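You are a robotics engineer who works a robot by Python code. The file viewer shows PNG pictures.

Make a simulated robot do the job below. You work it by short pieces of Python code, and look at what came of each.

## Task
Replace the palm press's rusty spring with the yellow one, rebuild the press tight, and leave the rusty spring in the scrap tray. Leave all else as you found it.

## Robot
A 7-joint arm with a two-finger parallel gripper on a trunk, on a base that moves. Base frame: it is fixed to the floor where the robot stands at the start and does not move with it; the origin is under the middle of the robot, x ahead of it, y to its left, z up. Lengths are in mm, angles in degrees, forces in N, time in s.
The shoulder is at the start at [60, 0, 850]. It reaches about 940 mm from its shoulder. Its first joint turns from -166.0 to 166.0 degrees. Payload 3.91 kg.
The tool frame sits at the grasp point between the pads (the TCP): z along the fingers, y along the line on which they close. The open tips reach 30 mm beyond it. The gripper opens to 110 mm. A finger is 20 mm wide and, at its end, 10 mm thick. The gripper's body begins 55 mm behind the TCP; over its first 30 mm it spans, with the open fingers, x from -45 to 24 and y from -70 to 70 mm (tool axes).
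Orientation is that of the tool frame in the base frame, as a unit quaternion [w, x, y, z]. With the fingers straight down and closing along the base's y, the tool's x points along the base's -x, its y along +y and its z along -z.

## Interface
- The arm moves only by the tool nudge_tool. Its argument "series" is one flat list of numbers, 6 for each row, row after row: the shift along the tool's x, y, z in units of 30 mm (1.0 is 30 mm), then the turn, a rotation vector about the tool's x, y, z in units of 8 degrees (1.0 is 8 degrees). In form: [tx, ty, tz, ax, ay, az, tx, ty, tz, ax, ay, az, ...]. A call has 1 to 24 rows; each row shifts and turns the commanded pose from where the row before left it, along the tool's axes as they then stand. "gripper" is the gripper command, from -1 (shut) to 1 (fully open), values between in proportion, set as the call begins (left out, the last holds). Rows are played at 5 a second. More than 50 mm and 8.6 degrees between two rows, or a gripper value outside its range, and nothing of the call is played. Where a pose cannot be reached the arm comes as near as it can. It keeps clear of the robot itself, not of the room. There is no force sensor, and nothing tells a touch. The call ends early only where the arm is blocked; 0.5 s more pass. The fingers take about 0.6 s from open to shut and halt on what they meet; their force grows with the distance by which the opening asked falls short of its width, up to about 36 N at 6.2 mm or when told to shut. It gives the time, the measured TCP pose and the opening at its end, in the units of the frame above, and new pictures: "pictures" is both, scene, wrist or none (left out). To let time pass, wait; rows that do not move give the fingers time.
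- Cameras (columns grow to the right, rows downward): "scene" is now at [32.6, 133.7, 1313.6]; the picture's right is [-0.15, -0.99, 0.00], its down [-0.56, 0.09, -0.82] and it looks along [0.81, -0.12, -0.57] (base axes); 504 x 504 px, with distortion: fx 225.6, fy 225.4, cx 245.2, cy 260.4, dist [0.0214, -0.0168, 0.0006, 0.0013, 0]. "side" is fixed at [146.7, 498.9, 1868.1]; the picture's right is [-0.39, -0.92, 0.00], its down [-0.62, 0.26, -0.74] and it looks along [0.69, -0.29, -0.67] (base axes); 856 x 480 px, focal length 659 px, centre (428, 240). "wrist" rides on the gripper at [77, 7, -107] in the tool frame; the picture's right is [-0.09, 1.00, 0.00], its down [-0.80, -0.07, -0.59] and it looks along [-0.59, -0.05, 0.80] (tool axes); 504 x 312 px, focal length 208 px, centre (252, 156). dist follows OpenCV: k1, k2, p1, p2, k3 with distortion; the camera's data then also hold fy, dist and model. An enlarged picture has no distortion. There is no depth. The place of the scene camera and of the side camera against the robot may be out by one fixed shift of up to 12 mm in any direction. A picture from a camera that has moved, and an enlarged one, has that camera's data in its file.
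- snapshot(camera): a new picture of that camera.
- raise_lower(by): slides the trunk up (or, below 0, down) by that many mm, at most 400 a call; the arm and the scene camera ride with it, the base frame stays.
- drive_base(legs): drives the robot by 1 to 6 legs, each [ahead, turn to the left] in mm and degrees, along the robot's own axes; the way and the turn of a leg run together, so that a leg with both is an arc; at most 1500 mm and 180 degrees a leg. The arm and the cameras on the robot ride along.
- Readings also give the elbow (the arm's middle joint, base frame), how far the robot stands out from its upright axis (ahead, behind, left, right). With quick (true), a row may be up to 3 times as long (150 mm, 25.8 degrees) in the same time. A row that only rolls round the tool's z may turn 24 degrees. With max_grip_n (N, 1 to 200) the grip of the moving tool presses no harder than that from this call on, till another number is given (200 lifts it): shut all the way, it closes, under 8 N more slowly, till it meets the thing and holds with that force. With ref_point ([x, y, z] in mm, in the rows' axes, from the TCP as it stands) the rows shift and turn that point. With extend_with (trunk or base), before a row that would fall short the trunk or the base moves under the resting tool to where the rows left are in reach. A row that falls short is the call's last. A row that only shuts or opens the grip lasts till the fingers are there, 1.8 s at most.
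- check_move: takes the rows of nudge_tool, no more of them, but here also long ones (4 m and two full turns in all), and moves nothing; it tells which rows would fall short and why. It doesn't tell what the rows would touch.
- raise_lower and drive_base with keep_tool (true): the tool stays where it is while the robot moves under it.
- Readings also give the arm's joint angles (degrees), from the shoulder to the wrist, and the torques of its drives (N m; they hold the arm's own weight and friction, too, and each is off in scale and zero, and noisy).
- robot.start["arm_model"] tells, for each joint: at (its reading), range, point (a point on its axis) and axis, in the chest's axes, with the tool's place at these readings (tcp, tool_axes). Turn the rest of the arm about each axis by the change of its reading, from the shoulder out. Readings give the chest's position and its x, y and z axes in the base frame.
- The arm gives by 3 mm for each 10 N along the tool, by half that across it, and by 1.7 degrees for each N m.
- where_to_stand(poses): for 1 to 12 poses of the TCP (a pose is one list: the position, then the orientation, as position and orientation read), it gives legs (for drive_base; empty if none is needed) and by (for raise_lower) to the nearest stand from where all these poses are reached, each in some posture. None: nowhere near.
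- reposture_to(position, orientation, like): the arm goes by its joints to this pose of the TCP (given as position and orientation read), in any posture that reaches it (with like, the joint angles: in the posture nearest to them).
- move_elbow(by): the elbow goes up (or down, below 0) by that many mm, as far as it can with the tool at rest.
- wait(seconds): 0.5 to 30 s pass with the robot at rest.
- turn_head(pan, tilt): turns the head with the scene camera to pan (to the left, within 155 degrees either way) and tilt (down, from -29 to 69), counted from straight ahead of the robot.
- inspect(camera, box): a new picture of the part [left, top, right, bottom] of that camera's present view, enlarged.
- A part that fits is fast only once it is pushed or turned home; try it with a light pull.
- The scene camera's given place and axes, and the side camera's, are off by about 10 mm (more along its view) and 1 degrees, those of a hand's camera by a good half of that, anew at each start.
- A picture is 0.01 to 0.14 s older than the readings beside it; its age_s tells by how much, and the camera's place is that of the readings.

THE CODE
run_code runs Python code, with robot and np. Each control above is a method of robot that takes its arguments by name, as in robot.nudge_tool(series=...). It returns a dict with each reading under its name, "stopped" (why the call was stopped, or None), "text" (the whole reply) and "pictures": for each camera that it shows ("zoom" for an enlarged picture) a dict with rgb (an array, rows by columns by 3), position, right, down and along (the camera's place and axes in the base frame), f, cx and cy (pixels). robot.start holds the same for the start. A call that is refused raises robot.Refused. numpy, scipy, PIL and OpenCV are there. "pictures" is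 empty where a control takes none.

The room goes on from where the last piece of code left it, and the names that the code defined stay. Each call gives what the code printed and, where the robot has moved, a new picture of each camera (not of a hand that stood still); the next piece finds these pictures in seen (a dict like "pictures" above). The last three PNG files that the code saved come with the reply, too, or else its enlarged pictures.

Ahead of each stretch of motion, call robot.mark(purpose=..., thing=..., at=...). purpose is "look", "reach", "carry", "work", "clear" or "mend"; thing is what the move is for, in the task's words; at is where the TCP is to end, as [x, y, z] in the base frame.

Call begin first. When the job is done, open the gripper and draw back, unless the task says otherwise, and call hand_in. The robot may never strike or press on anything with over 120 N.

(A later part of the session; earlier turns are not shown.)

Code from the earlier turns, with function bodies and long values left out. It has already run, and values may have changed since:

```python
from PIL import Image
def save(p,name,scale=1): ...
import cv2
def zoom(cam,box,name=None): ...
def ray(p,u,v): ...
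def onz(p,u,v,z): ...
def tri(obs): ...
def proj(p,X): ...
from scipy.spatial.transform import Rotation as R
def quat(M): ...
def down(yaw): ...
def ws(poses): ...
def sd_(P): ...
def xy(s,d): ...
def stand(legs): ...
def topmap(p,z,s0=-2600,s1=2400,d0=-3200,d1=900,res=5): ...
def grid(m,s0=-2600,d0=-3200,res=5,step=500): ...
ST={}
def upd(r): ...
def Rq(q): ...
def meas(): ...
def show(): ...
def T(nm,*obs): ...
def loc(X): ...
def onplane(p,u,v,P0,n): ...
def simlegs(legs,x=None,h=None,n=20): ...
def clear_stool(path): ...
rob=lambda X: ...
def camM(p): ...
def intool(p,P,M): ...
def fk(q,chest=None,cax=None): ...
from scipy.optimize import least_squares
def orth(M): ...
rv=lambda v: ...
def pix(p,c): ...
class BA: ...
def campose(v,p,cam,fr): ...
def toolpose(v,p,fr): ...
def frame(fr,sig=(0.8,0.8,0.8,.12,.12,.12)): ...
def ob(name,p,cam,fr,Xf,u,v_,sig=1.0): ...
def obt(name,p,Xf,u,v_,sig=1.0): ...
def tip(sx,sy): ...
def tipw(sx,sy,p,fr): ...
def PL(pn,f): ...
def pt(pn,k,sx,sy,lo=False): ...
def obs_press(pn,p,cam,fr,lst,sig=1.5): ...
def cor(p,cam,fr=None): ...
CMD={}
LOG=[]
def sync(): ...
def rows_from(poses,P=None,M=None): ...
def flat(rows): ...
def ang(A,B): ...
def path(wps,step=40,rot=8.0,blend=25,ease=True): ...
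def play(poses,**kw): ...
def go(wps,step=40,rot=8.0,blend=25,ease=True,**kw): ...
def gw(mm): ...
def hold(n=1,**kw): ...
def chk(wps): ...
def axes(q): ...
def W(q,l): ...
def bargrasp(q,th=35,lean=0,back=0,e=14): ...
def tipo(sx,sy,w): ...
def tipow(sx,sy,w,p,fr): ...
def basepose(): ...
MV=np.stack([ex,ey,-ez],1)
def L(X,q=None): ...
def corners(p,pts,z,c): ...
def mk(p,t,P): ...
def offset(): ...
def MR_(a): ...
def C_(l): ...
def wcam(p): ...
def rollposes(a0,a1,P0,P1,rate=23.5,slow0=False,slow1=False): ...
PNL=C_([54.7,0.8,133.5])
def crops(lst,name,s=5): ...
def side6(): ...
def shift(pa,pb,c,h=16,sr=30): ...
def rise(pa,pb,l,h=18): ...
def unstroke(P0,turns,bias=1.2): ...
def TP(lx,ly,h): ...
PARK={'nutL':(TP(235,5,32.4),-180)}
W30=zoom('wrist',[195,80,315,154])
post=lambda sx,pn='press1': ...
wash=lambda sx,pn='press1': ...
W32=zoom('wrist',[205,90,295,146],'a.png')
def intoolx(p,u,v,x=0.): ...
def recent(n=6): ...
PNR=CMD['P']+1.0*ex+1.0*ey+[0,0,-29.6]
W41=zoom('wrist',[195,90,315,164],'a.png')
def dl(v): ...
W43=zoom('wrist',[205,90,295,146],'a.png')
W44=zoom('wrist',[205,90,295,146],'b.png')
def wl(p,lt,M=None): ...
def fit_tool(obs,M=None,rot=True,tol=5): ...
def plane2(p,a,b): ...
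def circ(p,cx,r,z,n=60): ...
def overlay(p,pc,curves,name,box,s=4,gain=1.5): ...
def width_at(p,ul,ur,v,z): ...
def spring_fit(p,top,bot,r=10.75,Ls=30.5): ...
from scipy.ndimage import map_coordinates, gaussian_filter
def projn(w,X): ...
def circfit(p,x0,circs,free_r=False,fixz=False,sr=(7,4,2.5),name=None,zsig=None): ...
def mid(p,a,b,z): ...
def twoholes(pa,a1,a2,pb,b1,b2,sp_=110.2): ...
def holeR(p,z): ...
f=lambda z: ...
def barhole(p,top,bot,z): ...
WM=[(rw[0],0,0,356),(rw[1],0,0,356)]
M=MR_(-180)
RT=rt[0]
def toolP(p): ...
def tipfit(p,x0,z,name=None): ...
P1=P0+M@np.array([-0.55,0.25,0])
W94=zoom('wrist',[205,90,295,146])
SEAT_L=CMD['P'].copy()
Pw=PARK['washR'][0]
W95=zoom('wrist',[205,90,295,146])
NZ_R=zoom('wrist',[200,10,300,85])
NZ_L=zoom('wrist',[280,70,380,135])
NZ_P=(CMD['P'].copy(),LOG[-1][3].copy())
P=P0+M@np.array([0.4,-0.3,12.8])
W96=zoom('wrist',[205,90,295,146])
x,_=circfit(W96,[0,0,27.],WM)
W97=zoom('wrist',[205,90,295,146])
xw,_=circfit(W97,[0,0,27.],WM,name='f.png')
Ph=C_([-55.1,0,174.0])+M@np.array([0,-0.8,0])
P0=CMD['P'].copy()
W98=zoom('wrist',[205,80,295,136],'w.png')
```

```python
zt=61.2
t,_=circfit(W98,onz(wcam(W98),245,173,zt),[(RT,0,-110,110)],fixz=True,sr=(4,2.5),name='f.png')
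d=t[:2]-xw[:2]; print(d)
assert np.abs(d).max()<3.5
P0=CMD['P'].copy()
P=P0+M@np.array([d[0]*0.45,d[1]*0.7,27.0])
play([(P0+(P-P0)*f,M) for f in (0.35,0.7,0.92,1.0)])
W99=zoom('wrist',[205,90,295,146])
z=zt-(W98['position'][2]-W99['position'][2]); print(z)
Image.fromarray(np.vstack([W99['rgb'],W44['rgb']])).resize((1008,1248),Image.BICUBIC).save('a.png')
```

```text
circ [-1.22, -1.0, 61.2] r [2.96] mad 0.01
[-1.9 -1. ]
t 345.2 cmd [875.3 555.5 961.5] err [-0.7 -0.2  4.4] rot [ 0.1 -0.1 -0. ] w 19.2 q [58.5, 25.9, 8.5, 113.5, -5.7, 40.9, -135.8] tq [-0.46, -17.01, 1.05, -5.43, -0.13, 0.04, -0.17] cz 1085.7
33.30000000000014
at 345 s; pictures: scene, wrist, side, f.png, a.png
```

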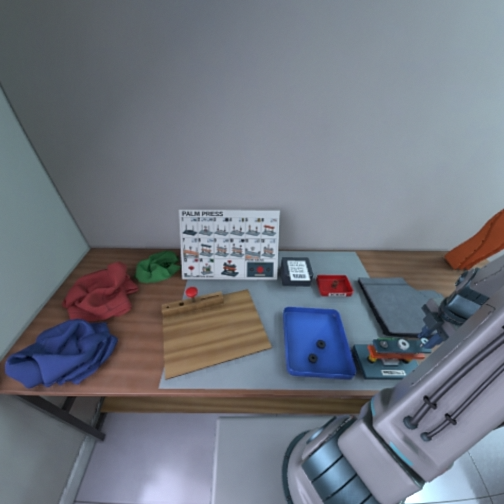

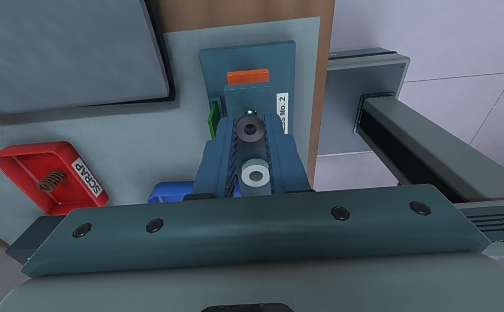

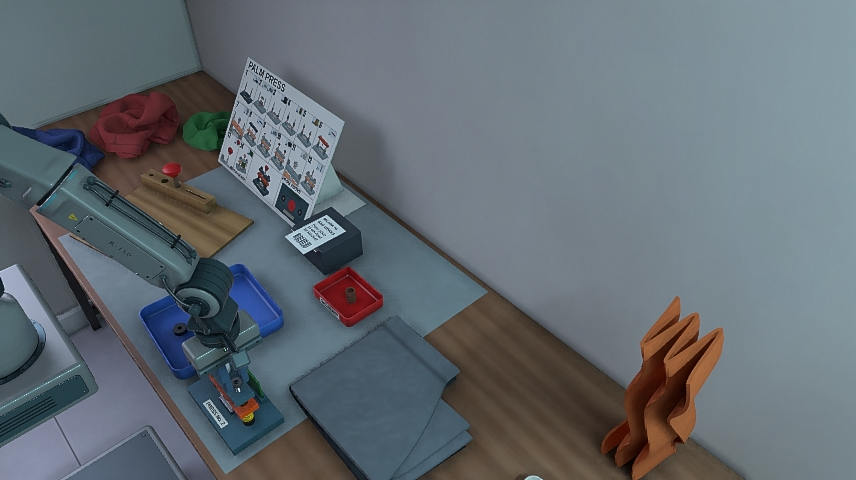

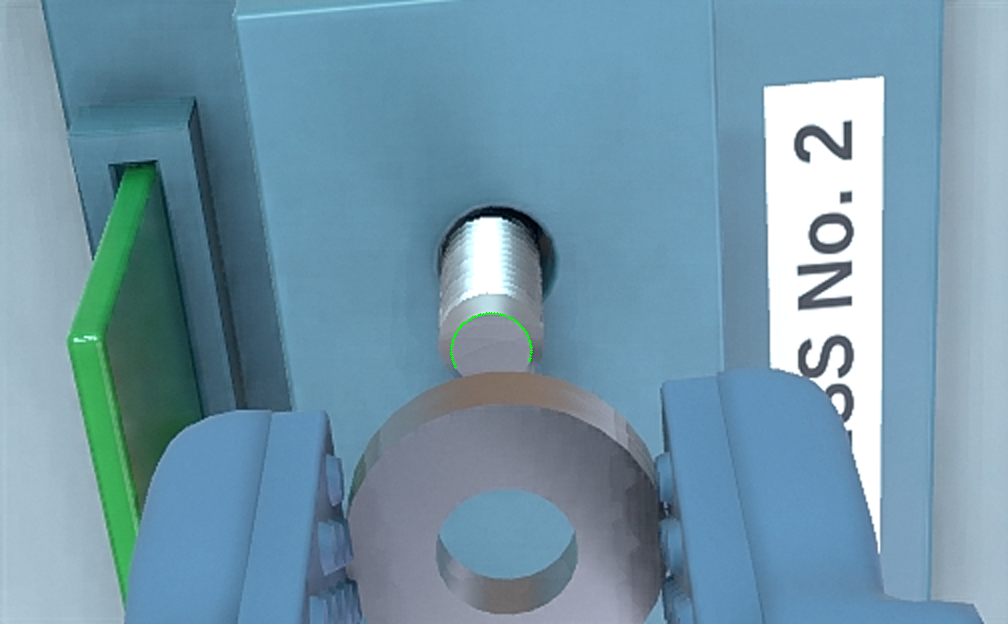

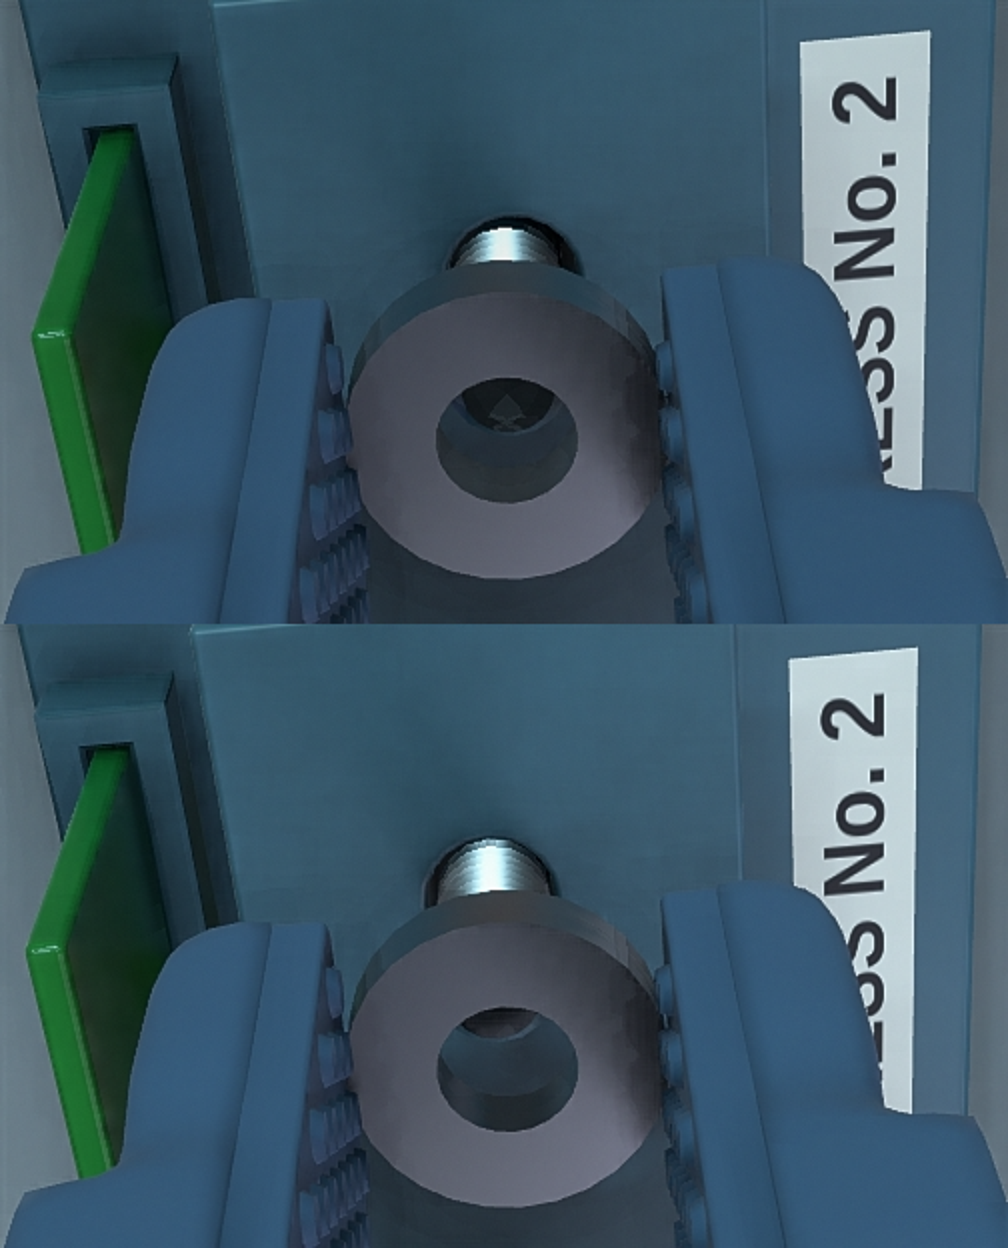

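```python
e=onz(wcam(W99),254,216,34.0)
t=tipfit(W99,e[:2]+[3.2,0],34.0); d=t[:2]-xw[:2]; print(d)
assert np.abs(d).max()<1.3
P1=CMD['P']+M@np.array([d[0]*0.7,d[1]*0.7,0])
play([(P1-[0,0,dd],M) for dd in (2,4.5,7.5,12,16,18.4)])
W100=zoom('wrist',[205,90,295,146])
circfit(W100,[0,0,26.7],[(10.0,0,-70,70),(10.0,0,130,230)])
print(np.round(W100['position'],2))
Image.fromarray(np.vstack([W100['rgb'],W43['rgb']])).resize((1008,1248),Image.BICUBIC).save('a.png')
```

```text
circ [0.55, 0.13, 34.0] r [3.16] mad 0.21
[-0.1  0.1]
t 346.7 cmd [875.3 555.6 943.1] err [2.  0.5 5.9] rot [ 0.1 -0.1 -0. ] w 19.2 q [58.2, 27.8, 8.2, 114.3, -6.2, 38.3, -135.3] tq [0.01, -15.76, 0.77, -4.7, -0.02, -0.08, -0.19] cz 1085.5
circ [0.68, 0.0, 26.74] r [10.0, 10.0] mad 0.21
[ 799.   538.9 1055. ]
at 347 s; pictures: scene, wrist, side, a.png
```

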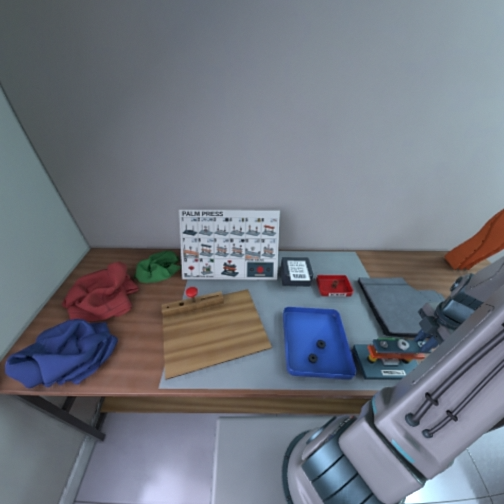

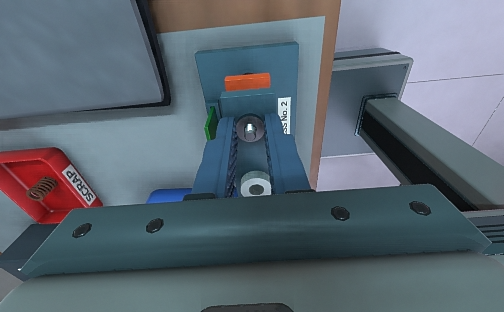

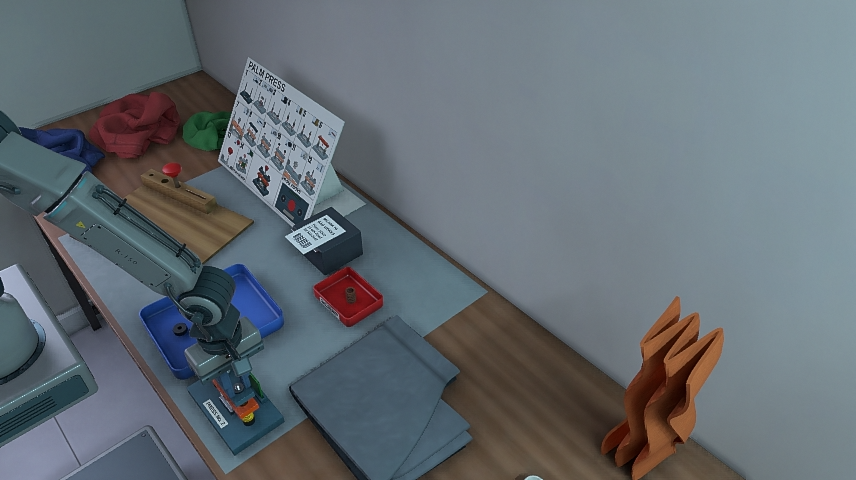

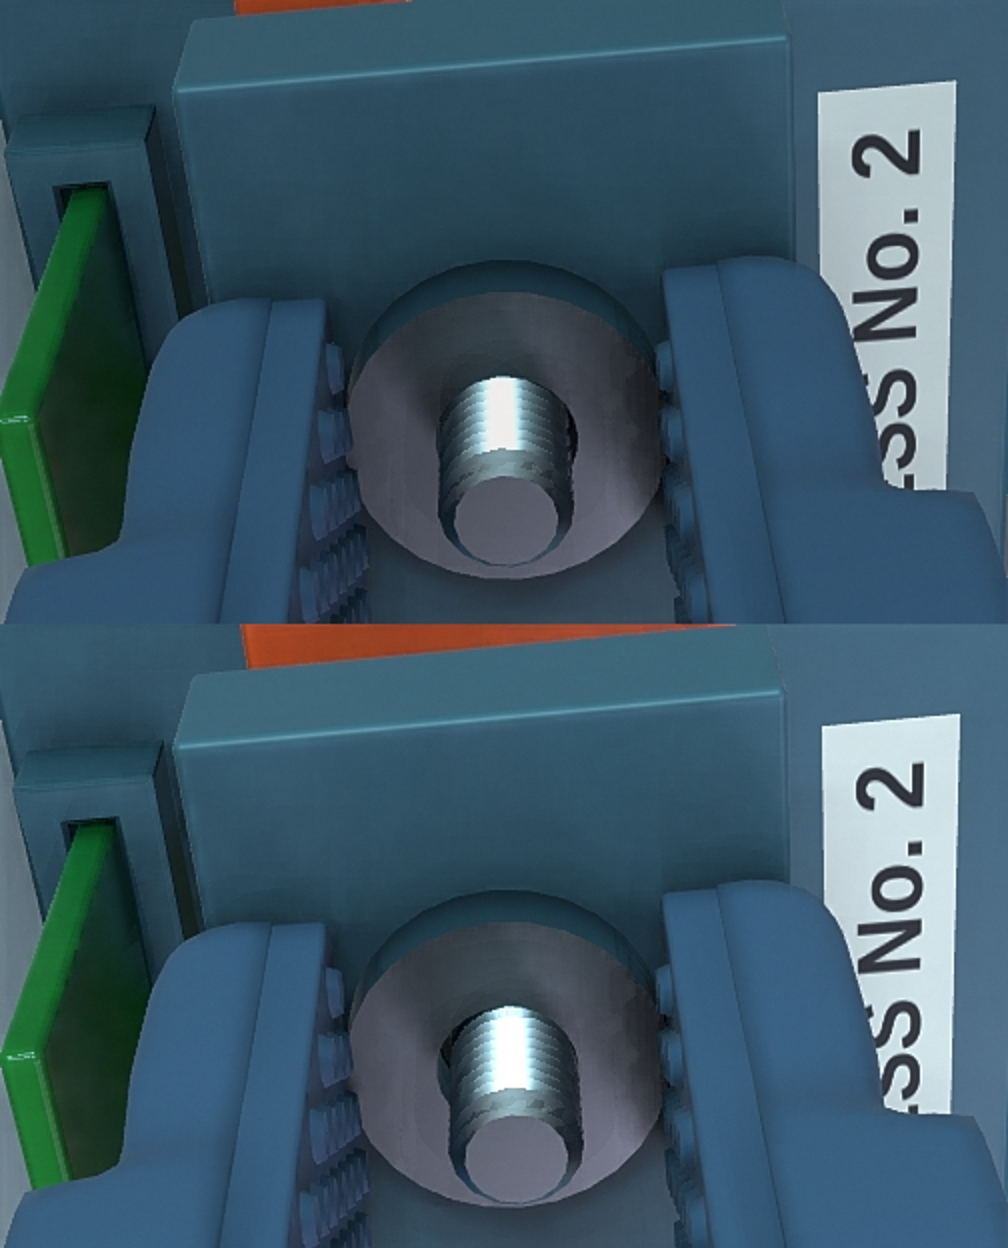

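```python
SEAT_R=CMD['P'].copy()
Image.fromarray(np.vstack([np.hstack([NZ_R['rgb'][:312,:504] if NZ_R['rgb'].shape[:2]==(312,504) else cv2.resize(NZ_R['rgb'],(504,312)),cv2.resize(NZ_L['rgb'],(504,312))]),np.hstack([cv2.resize(W41['rgb'],(504,312)),cv2.resize(W30['rgb'],(504,312))])])).save('a.png')
print(NZ_R['rgb'].shape,NZ_L['rgb'].shape)
for l in LOG:
    if np.linalg.norm(l[1][:2]-PNL[:2])<4 and l[0]<260 or np.linalg.norm(l[1][:2]-PNR[:2])<4 and l[0]<260:
        a=np.degrees(R.from_matrix(MV.T@l[2]).as_rotvec())[2]
        print(l[0],l[1],round(a),l[3],l[4],l[5],l[6])
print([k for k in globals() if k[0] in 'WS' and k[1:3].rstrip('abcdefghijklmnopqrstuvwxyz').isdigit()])
```

```text
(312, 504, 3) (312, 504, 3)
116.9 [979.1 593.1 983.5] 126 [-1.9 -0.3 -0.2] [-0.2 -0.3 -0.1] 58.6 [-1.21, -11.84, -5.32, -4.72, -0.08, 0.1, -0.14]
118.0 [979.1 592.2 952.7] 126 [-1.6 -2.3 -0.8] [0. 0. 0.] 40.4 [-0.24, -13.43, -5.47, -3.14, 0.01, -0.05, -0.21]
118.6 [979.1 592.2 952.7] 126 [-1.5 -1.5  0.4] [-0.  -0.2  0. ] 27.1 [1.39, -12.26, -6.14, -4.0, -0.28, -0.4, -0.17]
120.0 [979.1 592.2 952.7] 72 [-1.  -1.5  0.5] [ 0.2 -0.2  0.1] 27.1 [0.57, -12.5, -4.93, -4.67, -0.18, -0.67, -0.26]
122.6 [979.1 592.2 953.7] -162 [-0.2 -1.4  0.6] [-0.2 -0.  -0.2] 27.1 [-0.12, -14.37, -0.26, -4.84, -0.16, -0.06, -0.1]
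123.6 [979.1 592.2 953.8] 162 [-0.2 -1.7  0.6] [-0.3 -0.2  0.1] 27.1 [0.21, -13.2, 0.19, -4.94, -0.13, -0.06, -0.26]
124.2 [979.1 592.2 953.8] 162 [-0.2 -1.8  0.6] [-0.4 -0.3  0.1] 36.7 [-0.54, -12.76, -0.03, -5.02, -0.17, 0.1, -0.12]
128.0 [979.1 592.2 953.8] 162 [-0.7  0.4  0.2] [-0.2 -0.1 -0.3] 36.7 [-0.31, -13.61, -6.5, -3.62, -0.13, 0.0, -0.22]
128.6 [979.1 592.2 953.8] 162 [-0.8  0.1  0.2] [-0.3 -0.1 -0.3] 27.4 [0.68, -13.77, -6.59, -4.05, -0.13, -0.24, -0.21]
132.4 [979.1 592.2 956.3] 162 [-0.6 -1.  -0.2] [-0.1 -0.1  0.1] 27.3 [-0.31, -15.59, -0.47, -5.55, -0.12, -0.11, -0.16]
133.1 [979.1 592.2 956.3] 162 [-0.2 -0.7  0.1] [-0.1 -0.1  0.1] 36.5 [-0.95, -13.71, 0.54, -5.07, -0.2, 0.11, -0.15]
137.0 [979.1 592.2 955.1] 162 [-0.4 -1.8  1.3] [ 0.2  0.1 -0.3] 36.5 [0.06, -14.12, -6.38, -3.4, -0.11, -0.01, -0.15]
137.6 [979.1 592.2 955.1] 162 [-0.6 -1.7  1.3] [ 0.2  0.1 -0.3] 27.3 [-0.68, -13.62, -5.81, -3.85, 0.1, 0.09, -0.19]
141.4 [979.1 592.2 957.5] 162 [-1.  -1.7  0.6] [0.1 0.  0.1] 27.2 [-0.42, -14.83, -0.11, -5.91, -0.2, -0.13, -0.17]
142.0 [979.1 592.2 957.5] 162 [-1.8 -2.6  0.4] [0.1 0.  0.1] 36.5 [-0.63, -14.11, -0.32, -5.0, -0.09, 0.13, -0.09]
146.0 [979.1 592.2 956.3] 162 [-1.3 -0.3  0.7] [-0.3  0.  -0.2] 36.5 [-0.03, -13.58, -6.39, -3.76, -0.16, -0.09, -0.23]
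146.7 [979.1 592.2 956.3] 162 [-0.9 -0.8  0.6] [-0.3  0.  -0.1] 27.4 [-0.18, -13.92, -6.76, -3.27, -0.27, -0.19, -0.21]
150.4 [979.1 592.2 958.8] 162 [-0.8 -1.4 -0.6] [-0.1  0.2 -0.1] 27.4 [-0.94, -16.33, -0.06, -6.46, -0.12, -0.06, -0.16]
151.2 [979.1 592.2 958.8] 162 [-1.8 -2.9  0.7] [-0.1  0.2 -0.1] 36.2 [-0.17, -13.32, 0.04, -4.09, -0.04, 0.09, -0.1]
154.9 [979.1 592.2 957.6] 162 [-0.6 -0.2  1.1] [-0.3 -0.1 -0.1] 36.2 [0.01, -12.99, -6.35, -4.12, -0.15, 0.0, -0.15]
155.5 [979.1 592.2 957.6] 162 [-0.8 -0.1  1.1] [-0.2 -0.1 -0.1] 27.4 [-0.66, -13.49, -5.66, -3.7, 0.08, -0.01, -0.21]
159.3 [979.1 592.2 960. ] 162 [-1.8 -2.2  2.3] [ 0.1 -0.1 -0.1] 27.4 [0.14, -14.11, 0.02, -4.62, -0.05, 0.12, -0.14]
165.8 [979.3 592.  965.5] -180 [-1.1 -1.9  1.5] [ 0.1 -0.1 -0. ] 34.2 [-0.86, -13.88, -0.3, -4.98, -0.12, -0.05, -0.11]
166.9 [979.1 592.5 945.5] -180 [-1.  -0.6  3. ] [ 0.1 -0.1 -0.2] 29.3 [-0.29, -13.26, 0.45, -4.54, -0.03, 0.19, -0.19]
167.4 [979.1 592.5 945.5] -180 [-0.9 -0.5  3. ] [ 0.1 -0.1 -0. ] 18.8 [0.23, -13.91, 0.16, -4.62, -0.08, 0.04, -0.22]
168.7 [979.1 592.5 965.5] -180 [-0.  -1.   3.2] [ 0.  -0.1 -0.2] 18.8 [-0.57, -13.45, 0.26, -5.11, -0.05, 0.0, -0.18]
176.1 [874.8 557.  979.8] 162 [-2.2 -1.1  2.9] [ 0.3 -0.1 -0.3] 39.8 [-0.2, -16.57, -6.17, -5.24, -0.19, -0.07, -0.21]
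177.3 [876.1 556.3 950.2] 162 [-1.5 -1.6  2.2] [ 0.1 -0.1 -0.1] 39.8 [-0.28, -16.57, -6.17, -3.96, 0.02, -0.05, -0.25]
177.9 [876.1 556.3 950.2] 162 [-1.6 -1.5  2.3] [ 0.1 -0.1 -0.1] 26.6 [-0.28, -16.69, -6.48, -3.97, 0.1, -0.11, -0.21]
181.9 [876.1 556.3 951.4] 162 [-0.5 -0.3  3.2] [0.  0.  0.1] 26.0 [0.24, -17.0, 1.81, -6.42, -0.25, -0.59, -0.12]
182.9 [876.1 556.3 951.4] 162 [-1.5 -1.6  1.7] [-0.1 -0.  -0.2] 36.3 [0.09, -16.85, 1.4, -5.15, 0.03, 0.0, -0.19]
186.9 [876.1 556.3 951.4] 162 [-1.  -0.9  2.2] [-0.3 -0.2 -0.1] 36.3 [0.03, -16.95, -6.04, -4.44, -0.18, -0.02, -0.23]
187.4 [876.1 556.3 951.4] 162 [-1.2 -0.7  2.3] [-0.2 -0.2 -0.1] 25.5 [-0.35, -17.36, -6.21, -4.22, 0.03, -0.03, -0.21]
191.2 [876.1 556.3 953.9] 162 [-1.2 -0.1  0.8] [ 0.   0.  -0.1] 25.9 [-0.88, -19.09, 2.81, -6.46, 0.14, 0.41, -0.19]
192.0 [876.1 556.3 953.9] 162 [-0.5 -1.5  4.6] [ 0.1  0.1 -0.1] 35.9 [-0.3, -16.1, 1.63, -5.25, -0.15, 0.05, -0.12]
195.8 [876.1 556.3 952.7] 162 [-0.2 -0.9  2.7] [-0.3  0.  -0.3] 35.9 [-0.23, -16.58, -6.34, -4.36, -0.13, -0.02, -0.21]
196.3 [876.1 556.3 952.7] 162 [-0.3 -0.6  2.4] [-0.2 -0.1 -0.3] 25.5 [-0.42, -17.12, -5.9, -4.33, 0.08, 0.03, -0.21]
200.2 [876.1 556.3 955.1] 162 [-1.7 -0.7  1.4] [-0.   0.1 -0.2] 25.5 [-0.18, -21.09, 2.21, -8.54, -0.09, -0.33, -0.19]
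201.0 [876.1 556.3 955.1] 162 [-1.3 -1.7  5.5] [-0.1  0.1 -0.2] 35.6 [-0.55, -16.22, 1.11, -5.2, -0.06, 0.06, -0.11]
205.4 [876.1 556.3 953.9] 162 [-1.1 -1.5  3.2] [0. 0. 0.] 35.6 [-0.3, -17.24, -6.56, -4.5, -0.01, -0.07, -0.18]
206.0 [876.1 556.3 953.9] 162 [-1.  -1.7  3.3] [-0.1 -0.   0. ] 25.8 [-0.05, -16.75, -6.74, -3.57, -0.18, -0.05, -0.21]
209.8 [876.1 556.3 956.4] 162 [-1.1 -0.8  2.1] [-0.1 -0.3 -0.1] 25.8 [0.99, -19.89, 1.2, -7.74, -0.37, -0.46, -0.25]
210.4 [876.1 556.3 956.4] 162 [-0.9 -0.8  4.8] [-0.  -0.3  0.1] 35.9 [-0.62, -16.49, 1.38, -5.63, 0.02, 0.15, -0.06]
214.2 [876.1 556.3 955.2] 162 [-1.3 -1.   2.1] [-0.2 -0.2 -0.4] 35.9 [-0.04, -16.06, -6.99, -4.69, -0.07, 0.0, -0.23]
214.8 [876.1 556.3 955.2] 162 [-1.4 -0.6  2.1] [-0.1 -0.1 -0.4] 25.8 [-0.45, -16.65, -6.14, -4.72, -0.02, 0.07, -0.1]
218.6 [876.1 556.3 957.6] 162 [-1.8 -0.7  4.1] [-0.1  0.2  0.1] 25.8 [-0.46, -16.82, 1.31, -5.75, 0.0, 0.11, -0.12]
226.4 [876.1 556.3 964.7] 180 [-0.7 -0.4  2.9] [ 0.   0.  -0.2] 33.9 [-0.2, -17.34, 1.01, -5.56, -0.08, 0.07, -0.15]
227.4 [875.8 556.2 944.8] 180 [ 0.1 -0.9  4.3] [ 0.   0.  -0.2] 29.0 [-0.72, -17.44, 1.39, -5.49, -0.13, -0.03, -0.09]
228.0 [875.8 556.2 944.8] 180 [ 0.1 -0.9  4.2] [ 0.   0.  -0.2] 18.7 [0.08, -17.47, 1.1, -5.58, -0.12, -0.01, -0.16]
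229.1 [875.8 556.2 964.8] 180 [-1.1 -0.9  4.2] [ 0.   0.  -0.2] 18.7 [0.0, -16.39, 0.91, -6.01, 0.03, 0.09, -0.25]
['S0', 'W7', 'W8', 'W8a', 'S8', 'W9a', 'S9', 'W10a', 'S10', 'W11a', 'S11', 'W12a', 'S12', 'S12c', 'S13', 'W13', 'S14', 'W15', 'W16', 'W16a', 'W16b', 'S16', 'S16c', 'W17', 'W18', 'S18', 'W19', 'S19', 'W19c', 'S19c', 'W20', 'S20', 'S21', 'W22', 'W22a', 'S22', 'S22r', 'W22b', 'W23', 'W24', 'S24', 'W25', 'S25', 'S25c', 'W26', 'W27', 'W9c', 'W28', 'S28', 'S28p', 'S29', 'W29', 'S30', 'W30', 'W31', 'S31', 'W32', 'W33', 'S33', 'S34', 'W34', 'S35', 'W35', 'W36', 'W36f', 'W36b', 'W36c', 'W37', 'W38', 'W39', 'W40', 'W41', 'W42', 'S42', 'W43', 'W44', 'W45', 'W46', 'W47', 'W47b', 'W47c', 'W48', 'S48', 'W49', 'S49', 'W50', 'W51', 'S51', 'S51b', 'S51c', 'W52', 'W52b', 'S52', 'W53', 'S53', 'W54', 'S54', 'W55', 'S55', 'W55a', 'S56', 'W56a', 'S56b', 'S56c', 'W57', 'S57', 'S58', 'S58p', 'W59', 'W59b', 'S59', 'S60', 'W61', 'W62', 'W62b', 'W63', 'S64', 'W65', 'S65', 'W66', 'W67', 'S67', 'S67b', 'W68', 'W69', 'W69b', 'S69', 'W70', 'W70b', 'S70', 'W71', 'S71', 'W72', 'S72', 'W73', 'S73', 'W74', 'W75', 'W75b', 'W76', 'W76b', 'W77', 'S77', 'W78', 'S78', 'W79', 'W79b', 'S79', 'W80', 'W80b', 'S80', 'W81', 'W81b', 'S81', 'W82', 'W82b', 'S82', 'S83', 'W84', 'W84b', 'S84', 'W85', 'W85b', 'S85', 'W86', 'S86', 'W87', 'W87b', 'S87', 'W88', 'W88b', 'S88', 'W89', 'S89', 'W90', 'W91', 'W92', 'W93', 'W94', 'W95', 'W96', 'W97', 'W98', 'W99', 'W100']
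at 347 s; pictures: a.png
```

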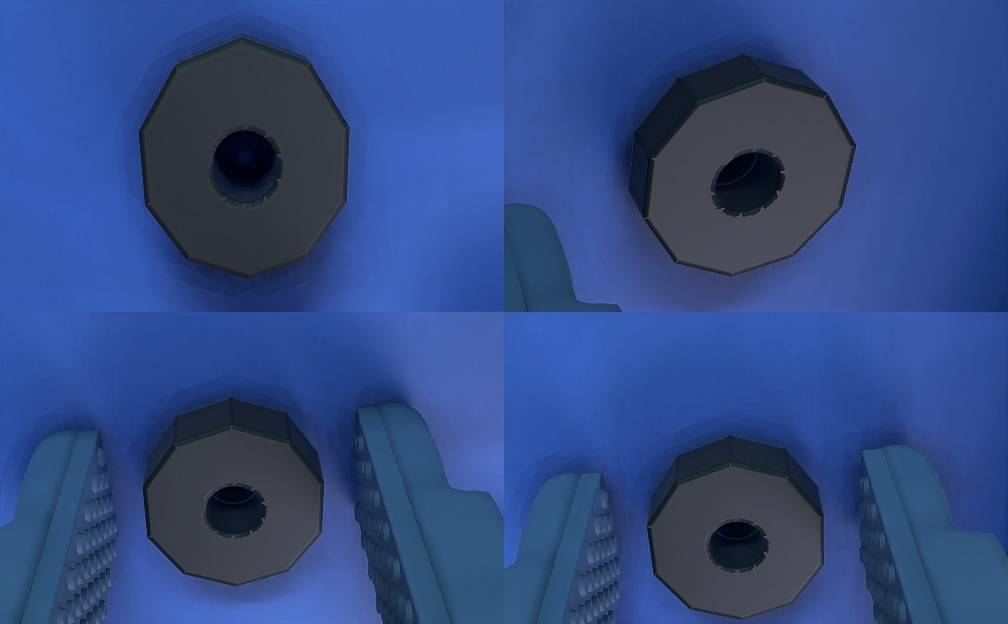

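```python
pa=zoom('scene',[178,205,262,289]); 
pb=zoom('side',[215,55,355,225])
Image.fromarray(pa['rgb']).resize((1008,1008),Image.BICUBIC).save('a.png')
pc=zoom('scene',[205,205,289,289]); Image.fromarray(pc['rgb']).resize((1008,1008),Image.BICUBIC).save('c.png')
Image.fromarray(pb['rgb']).save('b.png'); print(pb['rgb'].shape)
```

```text
(480, 856, 3)
at 347 s; pictures: a.png, c.png, b.png
```

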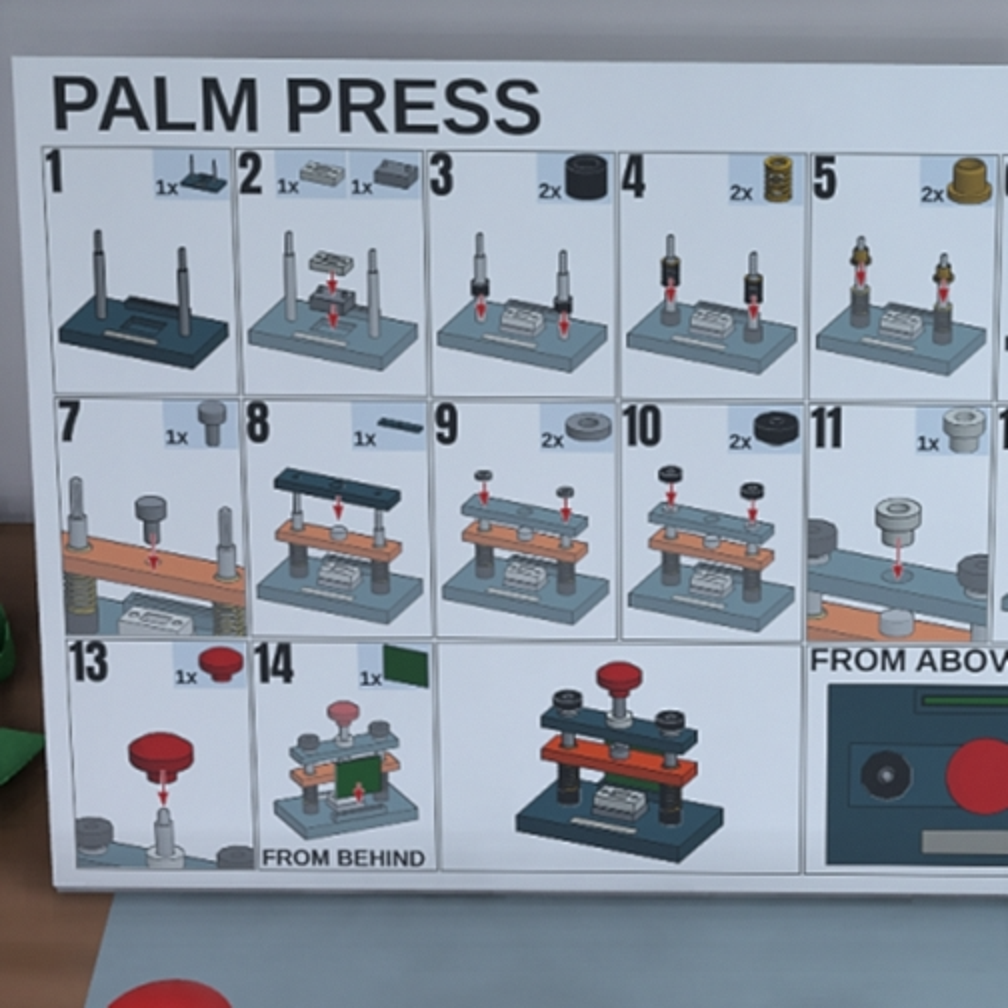

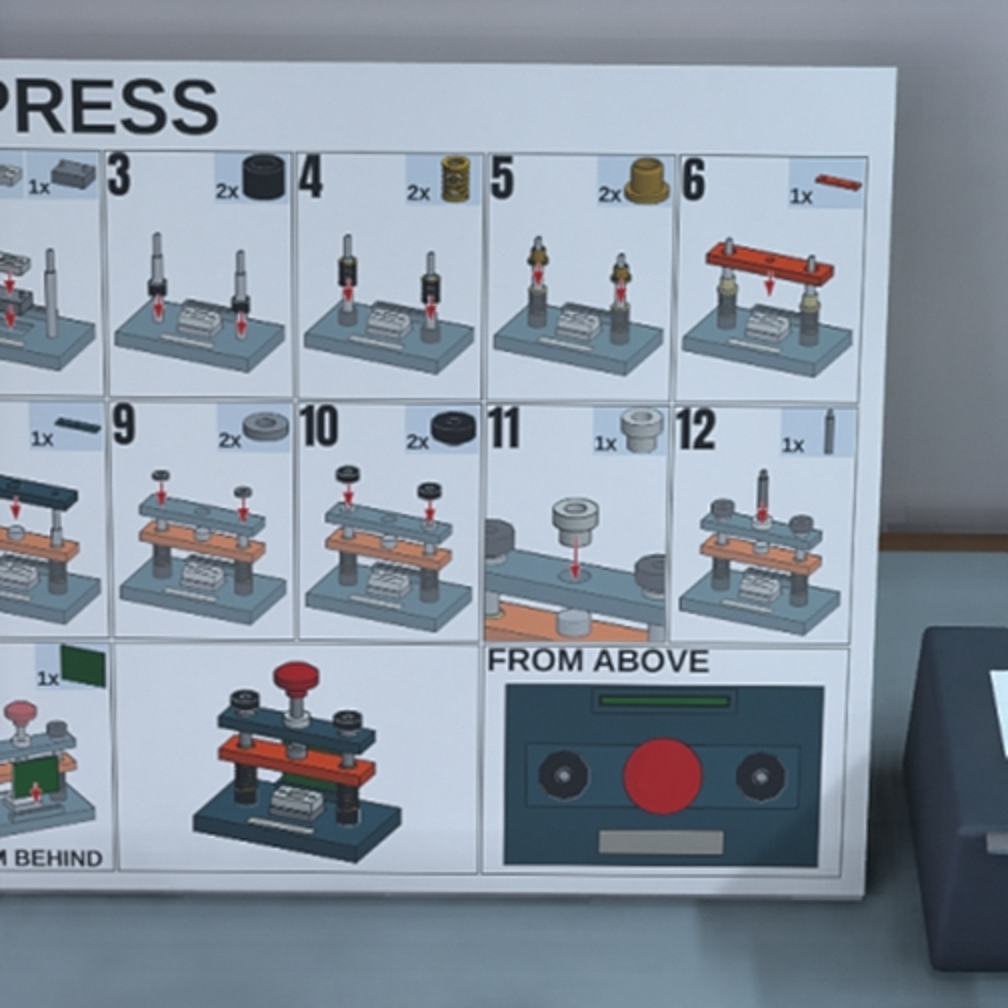

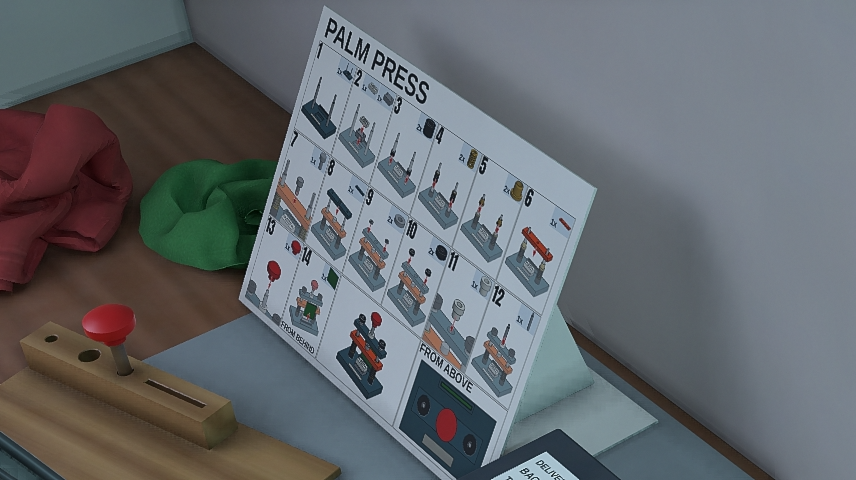

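```python
def nutfit(p,x0,a0=0.,Rn=13.9,freeR=False,fixz=False,sr=(8,5,3,2),name=None,skip=()):
    w=wcam(p); im=gaussian_filter(p['rgb'][...,0].astype(float),0.7)
    y=np.r_[x0,a0,Rn]
    def pts(y,k,f):
        t0=np.radians(y[3]+36*k); t1=t0+np.radians(36)
        a=np.array([np.cos(t0),np.sin(t0)]); b=np.array([np.cos(t1),np.sin(t1)])
        q=y[:2]+y[4]*(a[None]*(1-f[:,None])+b[None]*f[:,None])
        return projn(w,np.c_[q,np.full(len(f),y[2])])
    f=np.linspace(0.15,0.85,10)
    for s in sr:
        data=[]; c=projn(w,np.array([y[:3]]))[0]
        for k in range(10):
            if k in skip: continue
            q=pts(y,k,f); tg=q[-1]-q[0]; n=np.array([tg[1],-tg[0]]); n/=np.linalg.norm(n)
            if n@(q.mean(0)-c)<0: n=-n
            ds=np.arange(-s-0.5,s+0.51,0.25); S=q[:,None]+ds[None,:,None]*n
            g=-np.gradient(map_coordinates(im,[S[...,1],S[...,0]],order=3,mode='nearest'),axis=1)
            j=g[:,2:-2].argmax(1)+2; e=q+ds[j][:,None]*n
            ok=(e[:,0]>1)&(e[:,0]<502)&(e[:,1]>1)&(e[:,1]<310)
            data.append((k,f[ok],e[ok],n))
        def full(v):
            u=v.copy()
            if fixz: u[2]=x0[2]
            if not freeR: u[4]=Rn
            return u
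        def F(v):
            u=full(v); return np.concatenate([(pts(u,k,ff)-e)@n for k,ff,e,n in data if len(ff)])
        o=least_squares(F,y,loss='cauchy',f_scale=0.6); y=full(o.x)
    print('nut',y.round(2).tolist(),'mad',np.median(np.abs(o.fun)).round(2))
    if name:
        a=cv2.resize(np.clip(255*(p['rgb']/255.*1.8)**0.8,0,255).astype(np.uint8),None,fx=2,fy=2,interpolation=cv2.INTER_CUBIC)
        for k,ff,e,n in data:
            for u,v in pts(y,k,ff): cv2.circle(a,(int(round(2*u+0.5)),int(round(2*v+0.5))),1,(0,255,0),-1)
        Image.fromarray(a).save(name)
    return y
zf=38.82+4.2-14.4
yR=nutfit(NZ_R,onz(wcam(NZ_R),245,167,zf),Rn=13.9,freeR=True,fixz=True,name='a.png')
yL=nutfit(NZ_L,onz(wcam(NZ_L),748-504,184,zf),Rn=13.9,freeR=True,fixz=True,name='b.png')
y30=nutfit(W30,onz(wcam(W30),738-504,545-312,18),Rn=yR[4],name='c.png')
y41=nutfit(W41,onz(wcam(W41),236,511-312,19),Rn=yR[4])
for y in (yR,yL): print(NZ_P[0]+M@np.r_[y[:2],y[2]-17.5])
```

```text
nut [49.5, 3.39, 28.62, 4.05, 13.88] mad 0.04
nut [10.71, 52.37, 28.62, 1.76, 13.84] mad 0.01
nut [-0.46, -0.0, 20.62, 1.58, 13.88] mad 0.01
nut [0.34, 0.23, 17.12, 3.86, 13.88] mad 0.04
[1130.3  587.3  830.9]
[1151.1  646.2  830.9]
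at 347 s; pictures: a.png, b.png, c.png
```

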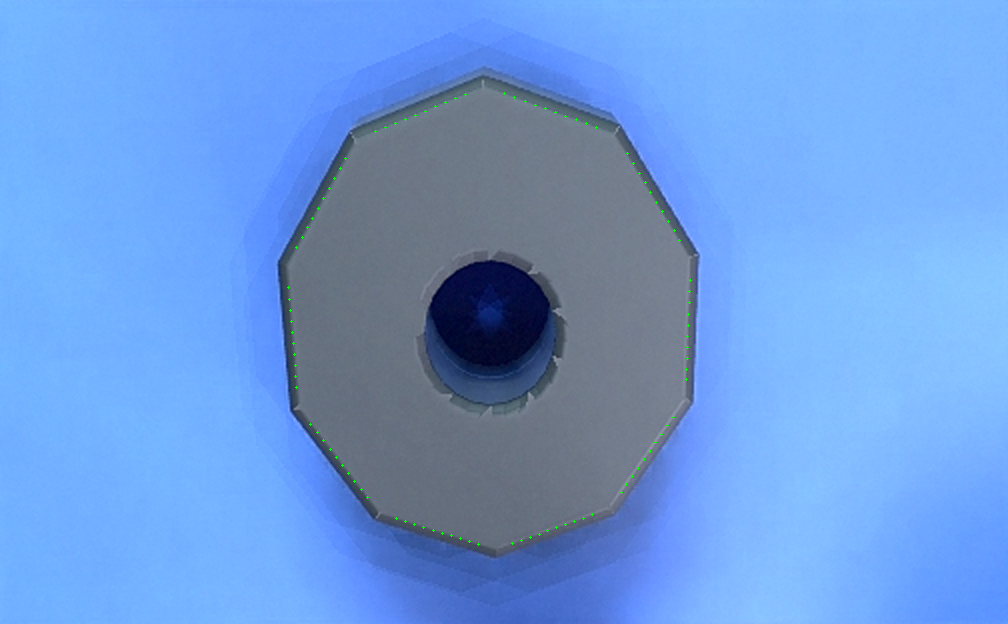

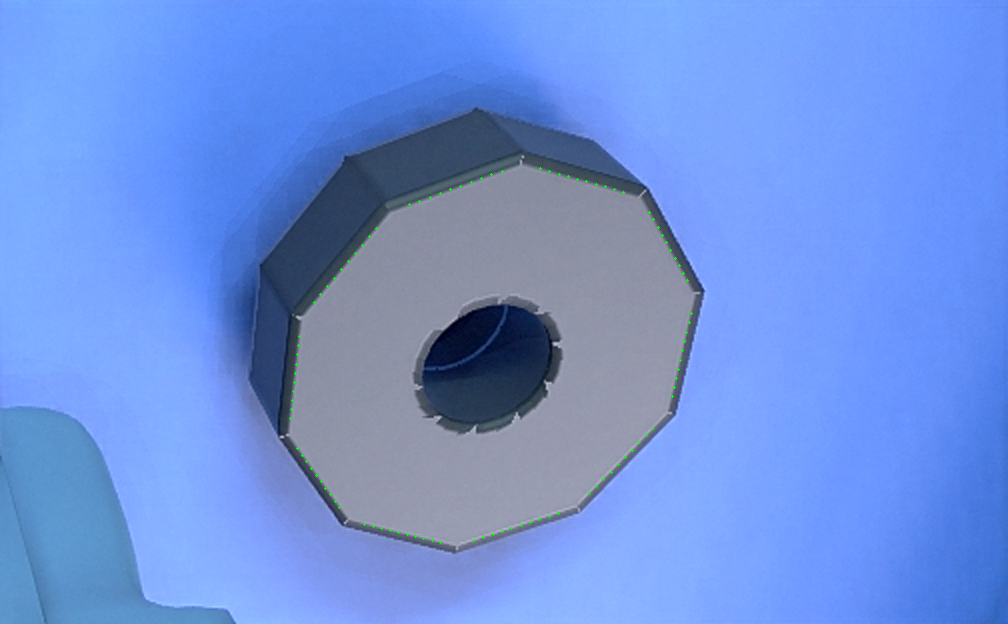

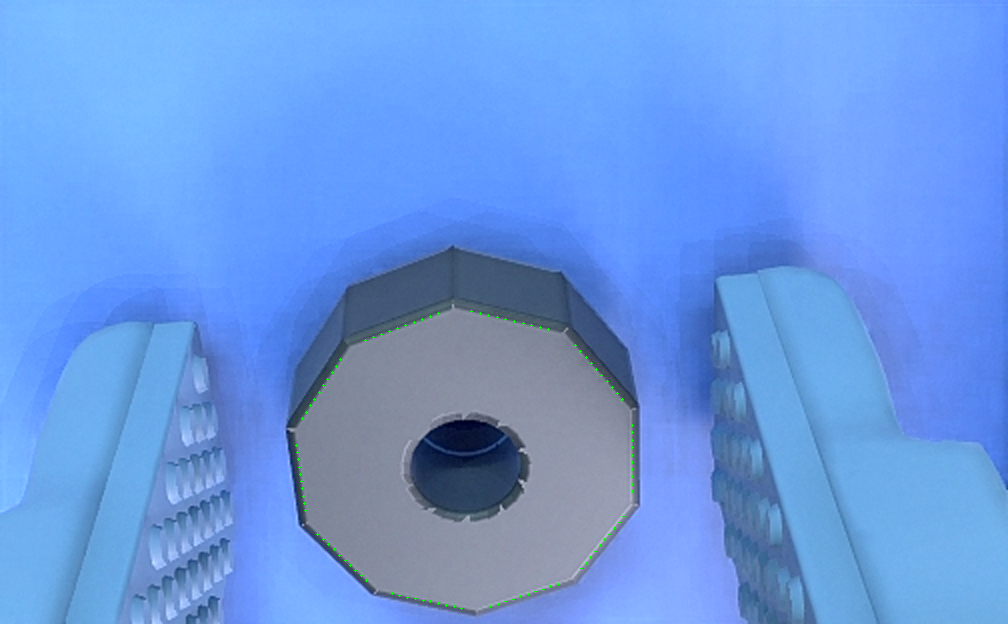

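```python
RN=13.87
P0=CMD['P'].copy()
mk('clear','right washer',P0+[0,0,35])
hold(1,gripper=gw(39))
Pn=np.array([1151.0,646.0,831.3]); Mn=MR_(-178.3)
mk('reach','left nut',Pn)
go([(P0+[0,0,38],M),(np.r_[P0[:2]+(Pn[:2]-P0[:2])*0.62,P0[2]+30],Mn),(np.r_[Pn[:2],900],Mn),(Pn,Mn)],step=40,blend=30)
W101=zoom('wrist',[195,90,305,158])
y=nutfit(W101,[0,0,18.5],Rn=RN,name='f.png',sr=(12,8,5,3,2))
```

```text
t 347.3 cmd [875.3 555.6 943.1] err [0.8 2.  3.7] rot [ 0.1 -0.1 -0. ] w 38.8 q [58.2, 27.9, 8.2, 114.3, -6.2, 38.2, -135.3] tq [-0.16, -17.0, 0.32, -5.19, -0.08, 0.06, -0.2] cz 1085.4
t 350.1 cmd [1151.   646.   831.3] err [ 1.2 -3.   2.8] rot [ 0.   0.  -0.1] w 38.8 q [15.3, 32.6, 2.7, 142.9, -18.0, 4.7, -82.6] tq [-0.36, -15.17, -0.25, -1.14, -0.02, 0.01, -0.17] cz 1085.5
nut [0.3, 1.7, 17.01, -0.09, 13.87] mad 0.02
at 350 s; pictures: scene, wrist, side, f.png
```

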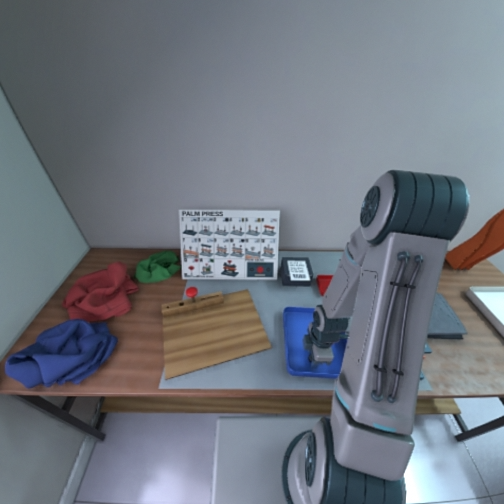

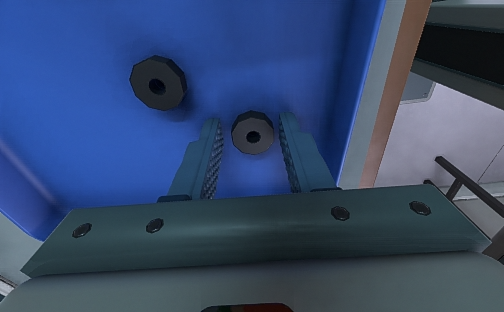

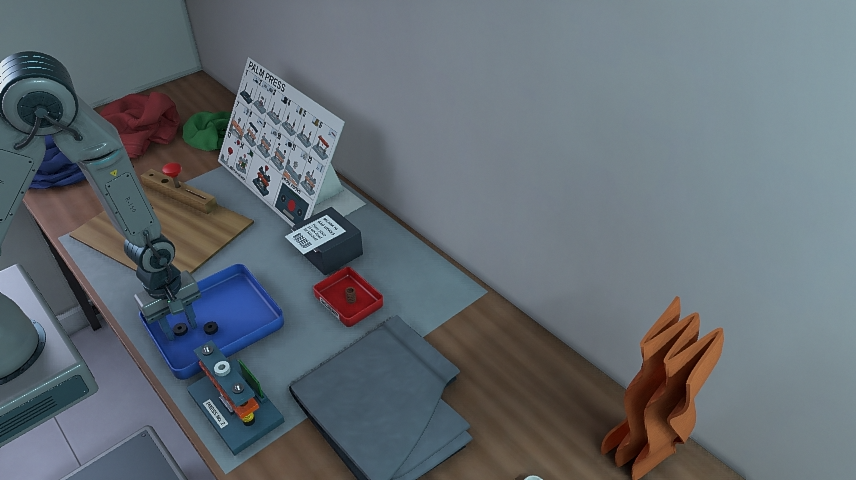

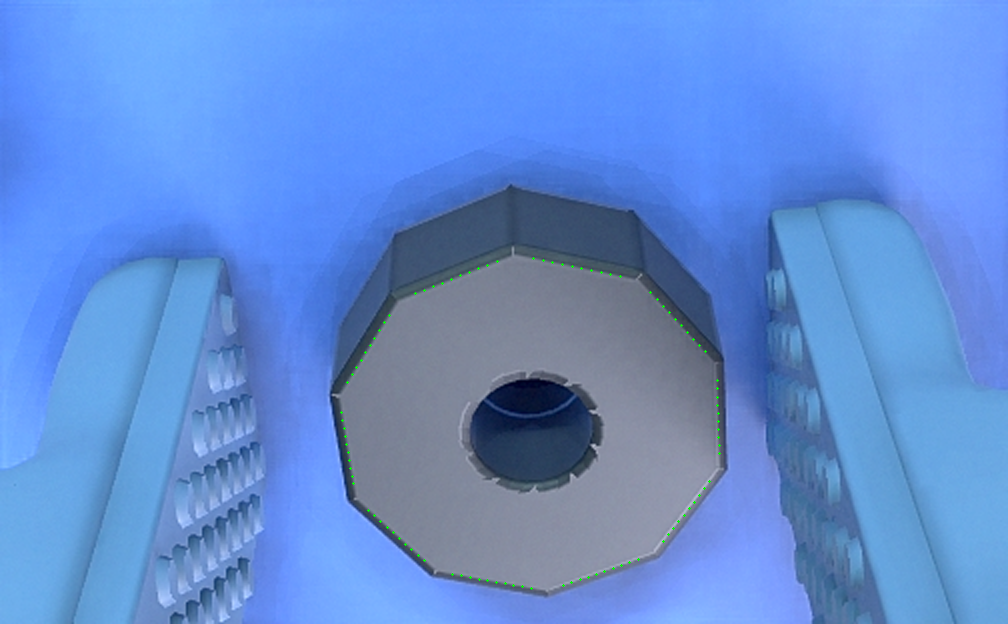

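```python
hold(1,gripper=-1)
W102=zoom('wrist',[195,90,305,158])
yn=nutfit(W102,[0.3,0,17.],Rn=RN,name='f.png',skip=(2,7))
assert 25<ST['width']<28.5
M0=MR_(-198)
Ph=np.r_[SEAT_L[:2],C_([0,0,179])[2]]
mk('carry','left nut',np.r_[SEAT_L[:2],957])
P0=CMD['P'].copy()
go([(np.r_[P0[:2]+[0,-6],915],Mn),(np.r_[P0[:2]+(Ph[:2]-P0[:2])*0.55,Ph[2]+2],MR_(-190)),(Ph,M0)],step=38,blend=35)
W103=zoom('wrist',[205,76,295,132],'w.png')
W103n=zoom('wrist',[195,90,305,158])
yn=nutfit(W103n,[0.3,0,17.],Rn=RN,skip=(2,7))
print(np.round(W103['position'],2))
```

```text
t 350.7 cmd [1151.   646.   831.3] err [ 1.2 -2.8  3. ] rot [ 0.   0.  -0.1] w 27.5 q [15.2, 32.6, 2.6, 142.9, -17.9, 4.6, -82.6] tq [-0.37, -14.66, 0.22, -1.24, -0.1, 0.06, -0.14] cz 1085.4
nut [0.51, 0.08, 17.02, 0.63, 13.87] mad 0.01
t 353.0 cmd [978.7 591.9 993.5] err [ 0.1 -0.2  4.5] rot [-0.3  0.   0.2] w 27.5 q [55.5, 13.8, 16.2, 126.9, -6.0, 39.8, -142.5] tq [-0.27, -13.51, 0.29, -5.21, -0.15, -0.02, -0.17] cz 1085.4
nut [0.47, 0.04, 17.05, 0.73, 13.87] mad 0.03
[ 911.2  549.6 1105.7]
at 353 s; pictures: scene, wrist, side, f.png, w.png
```

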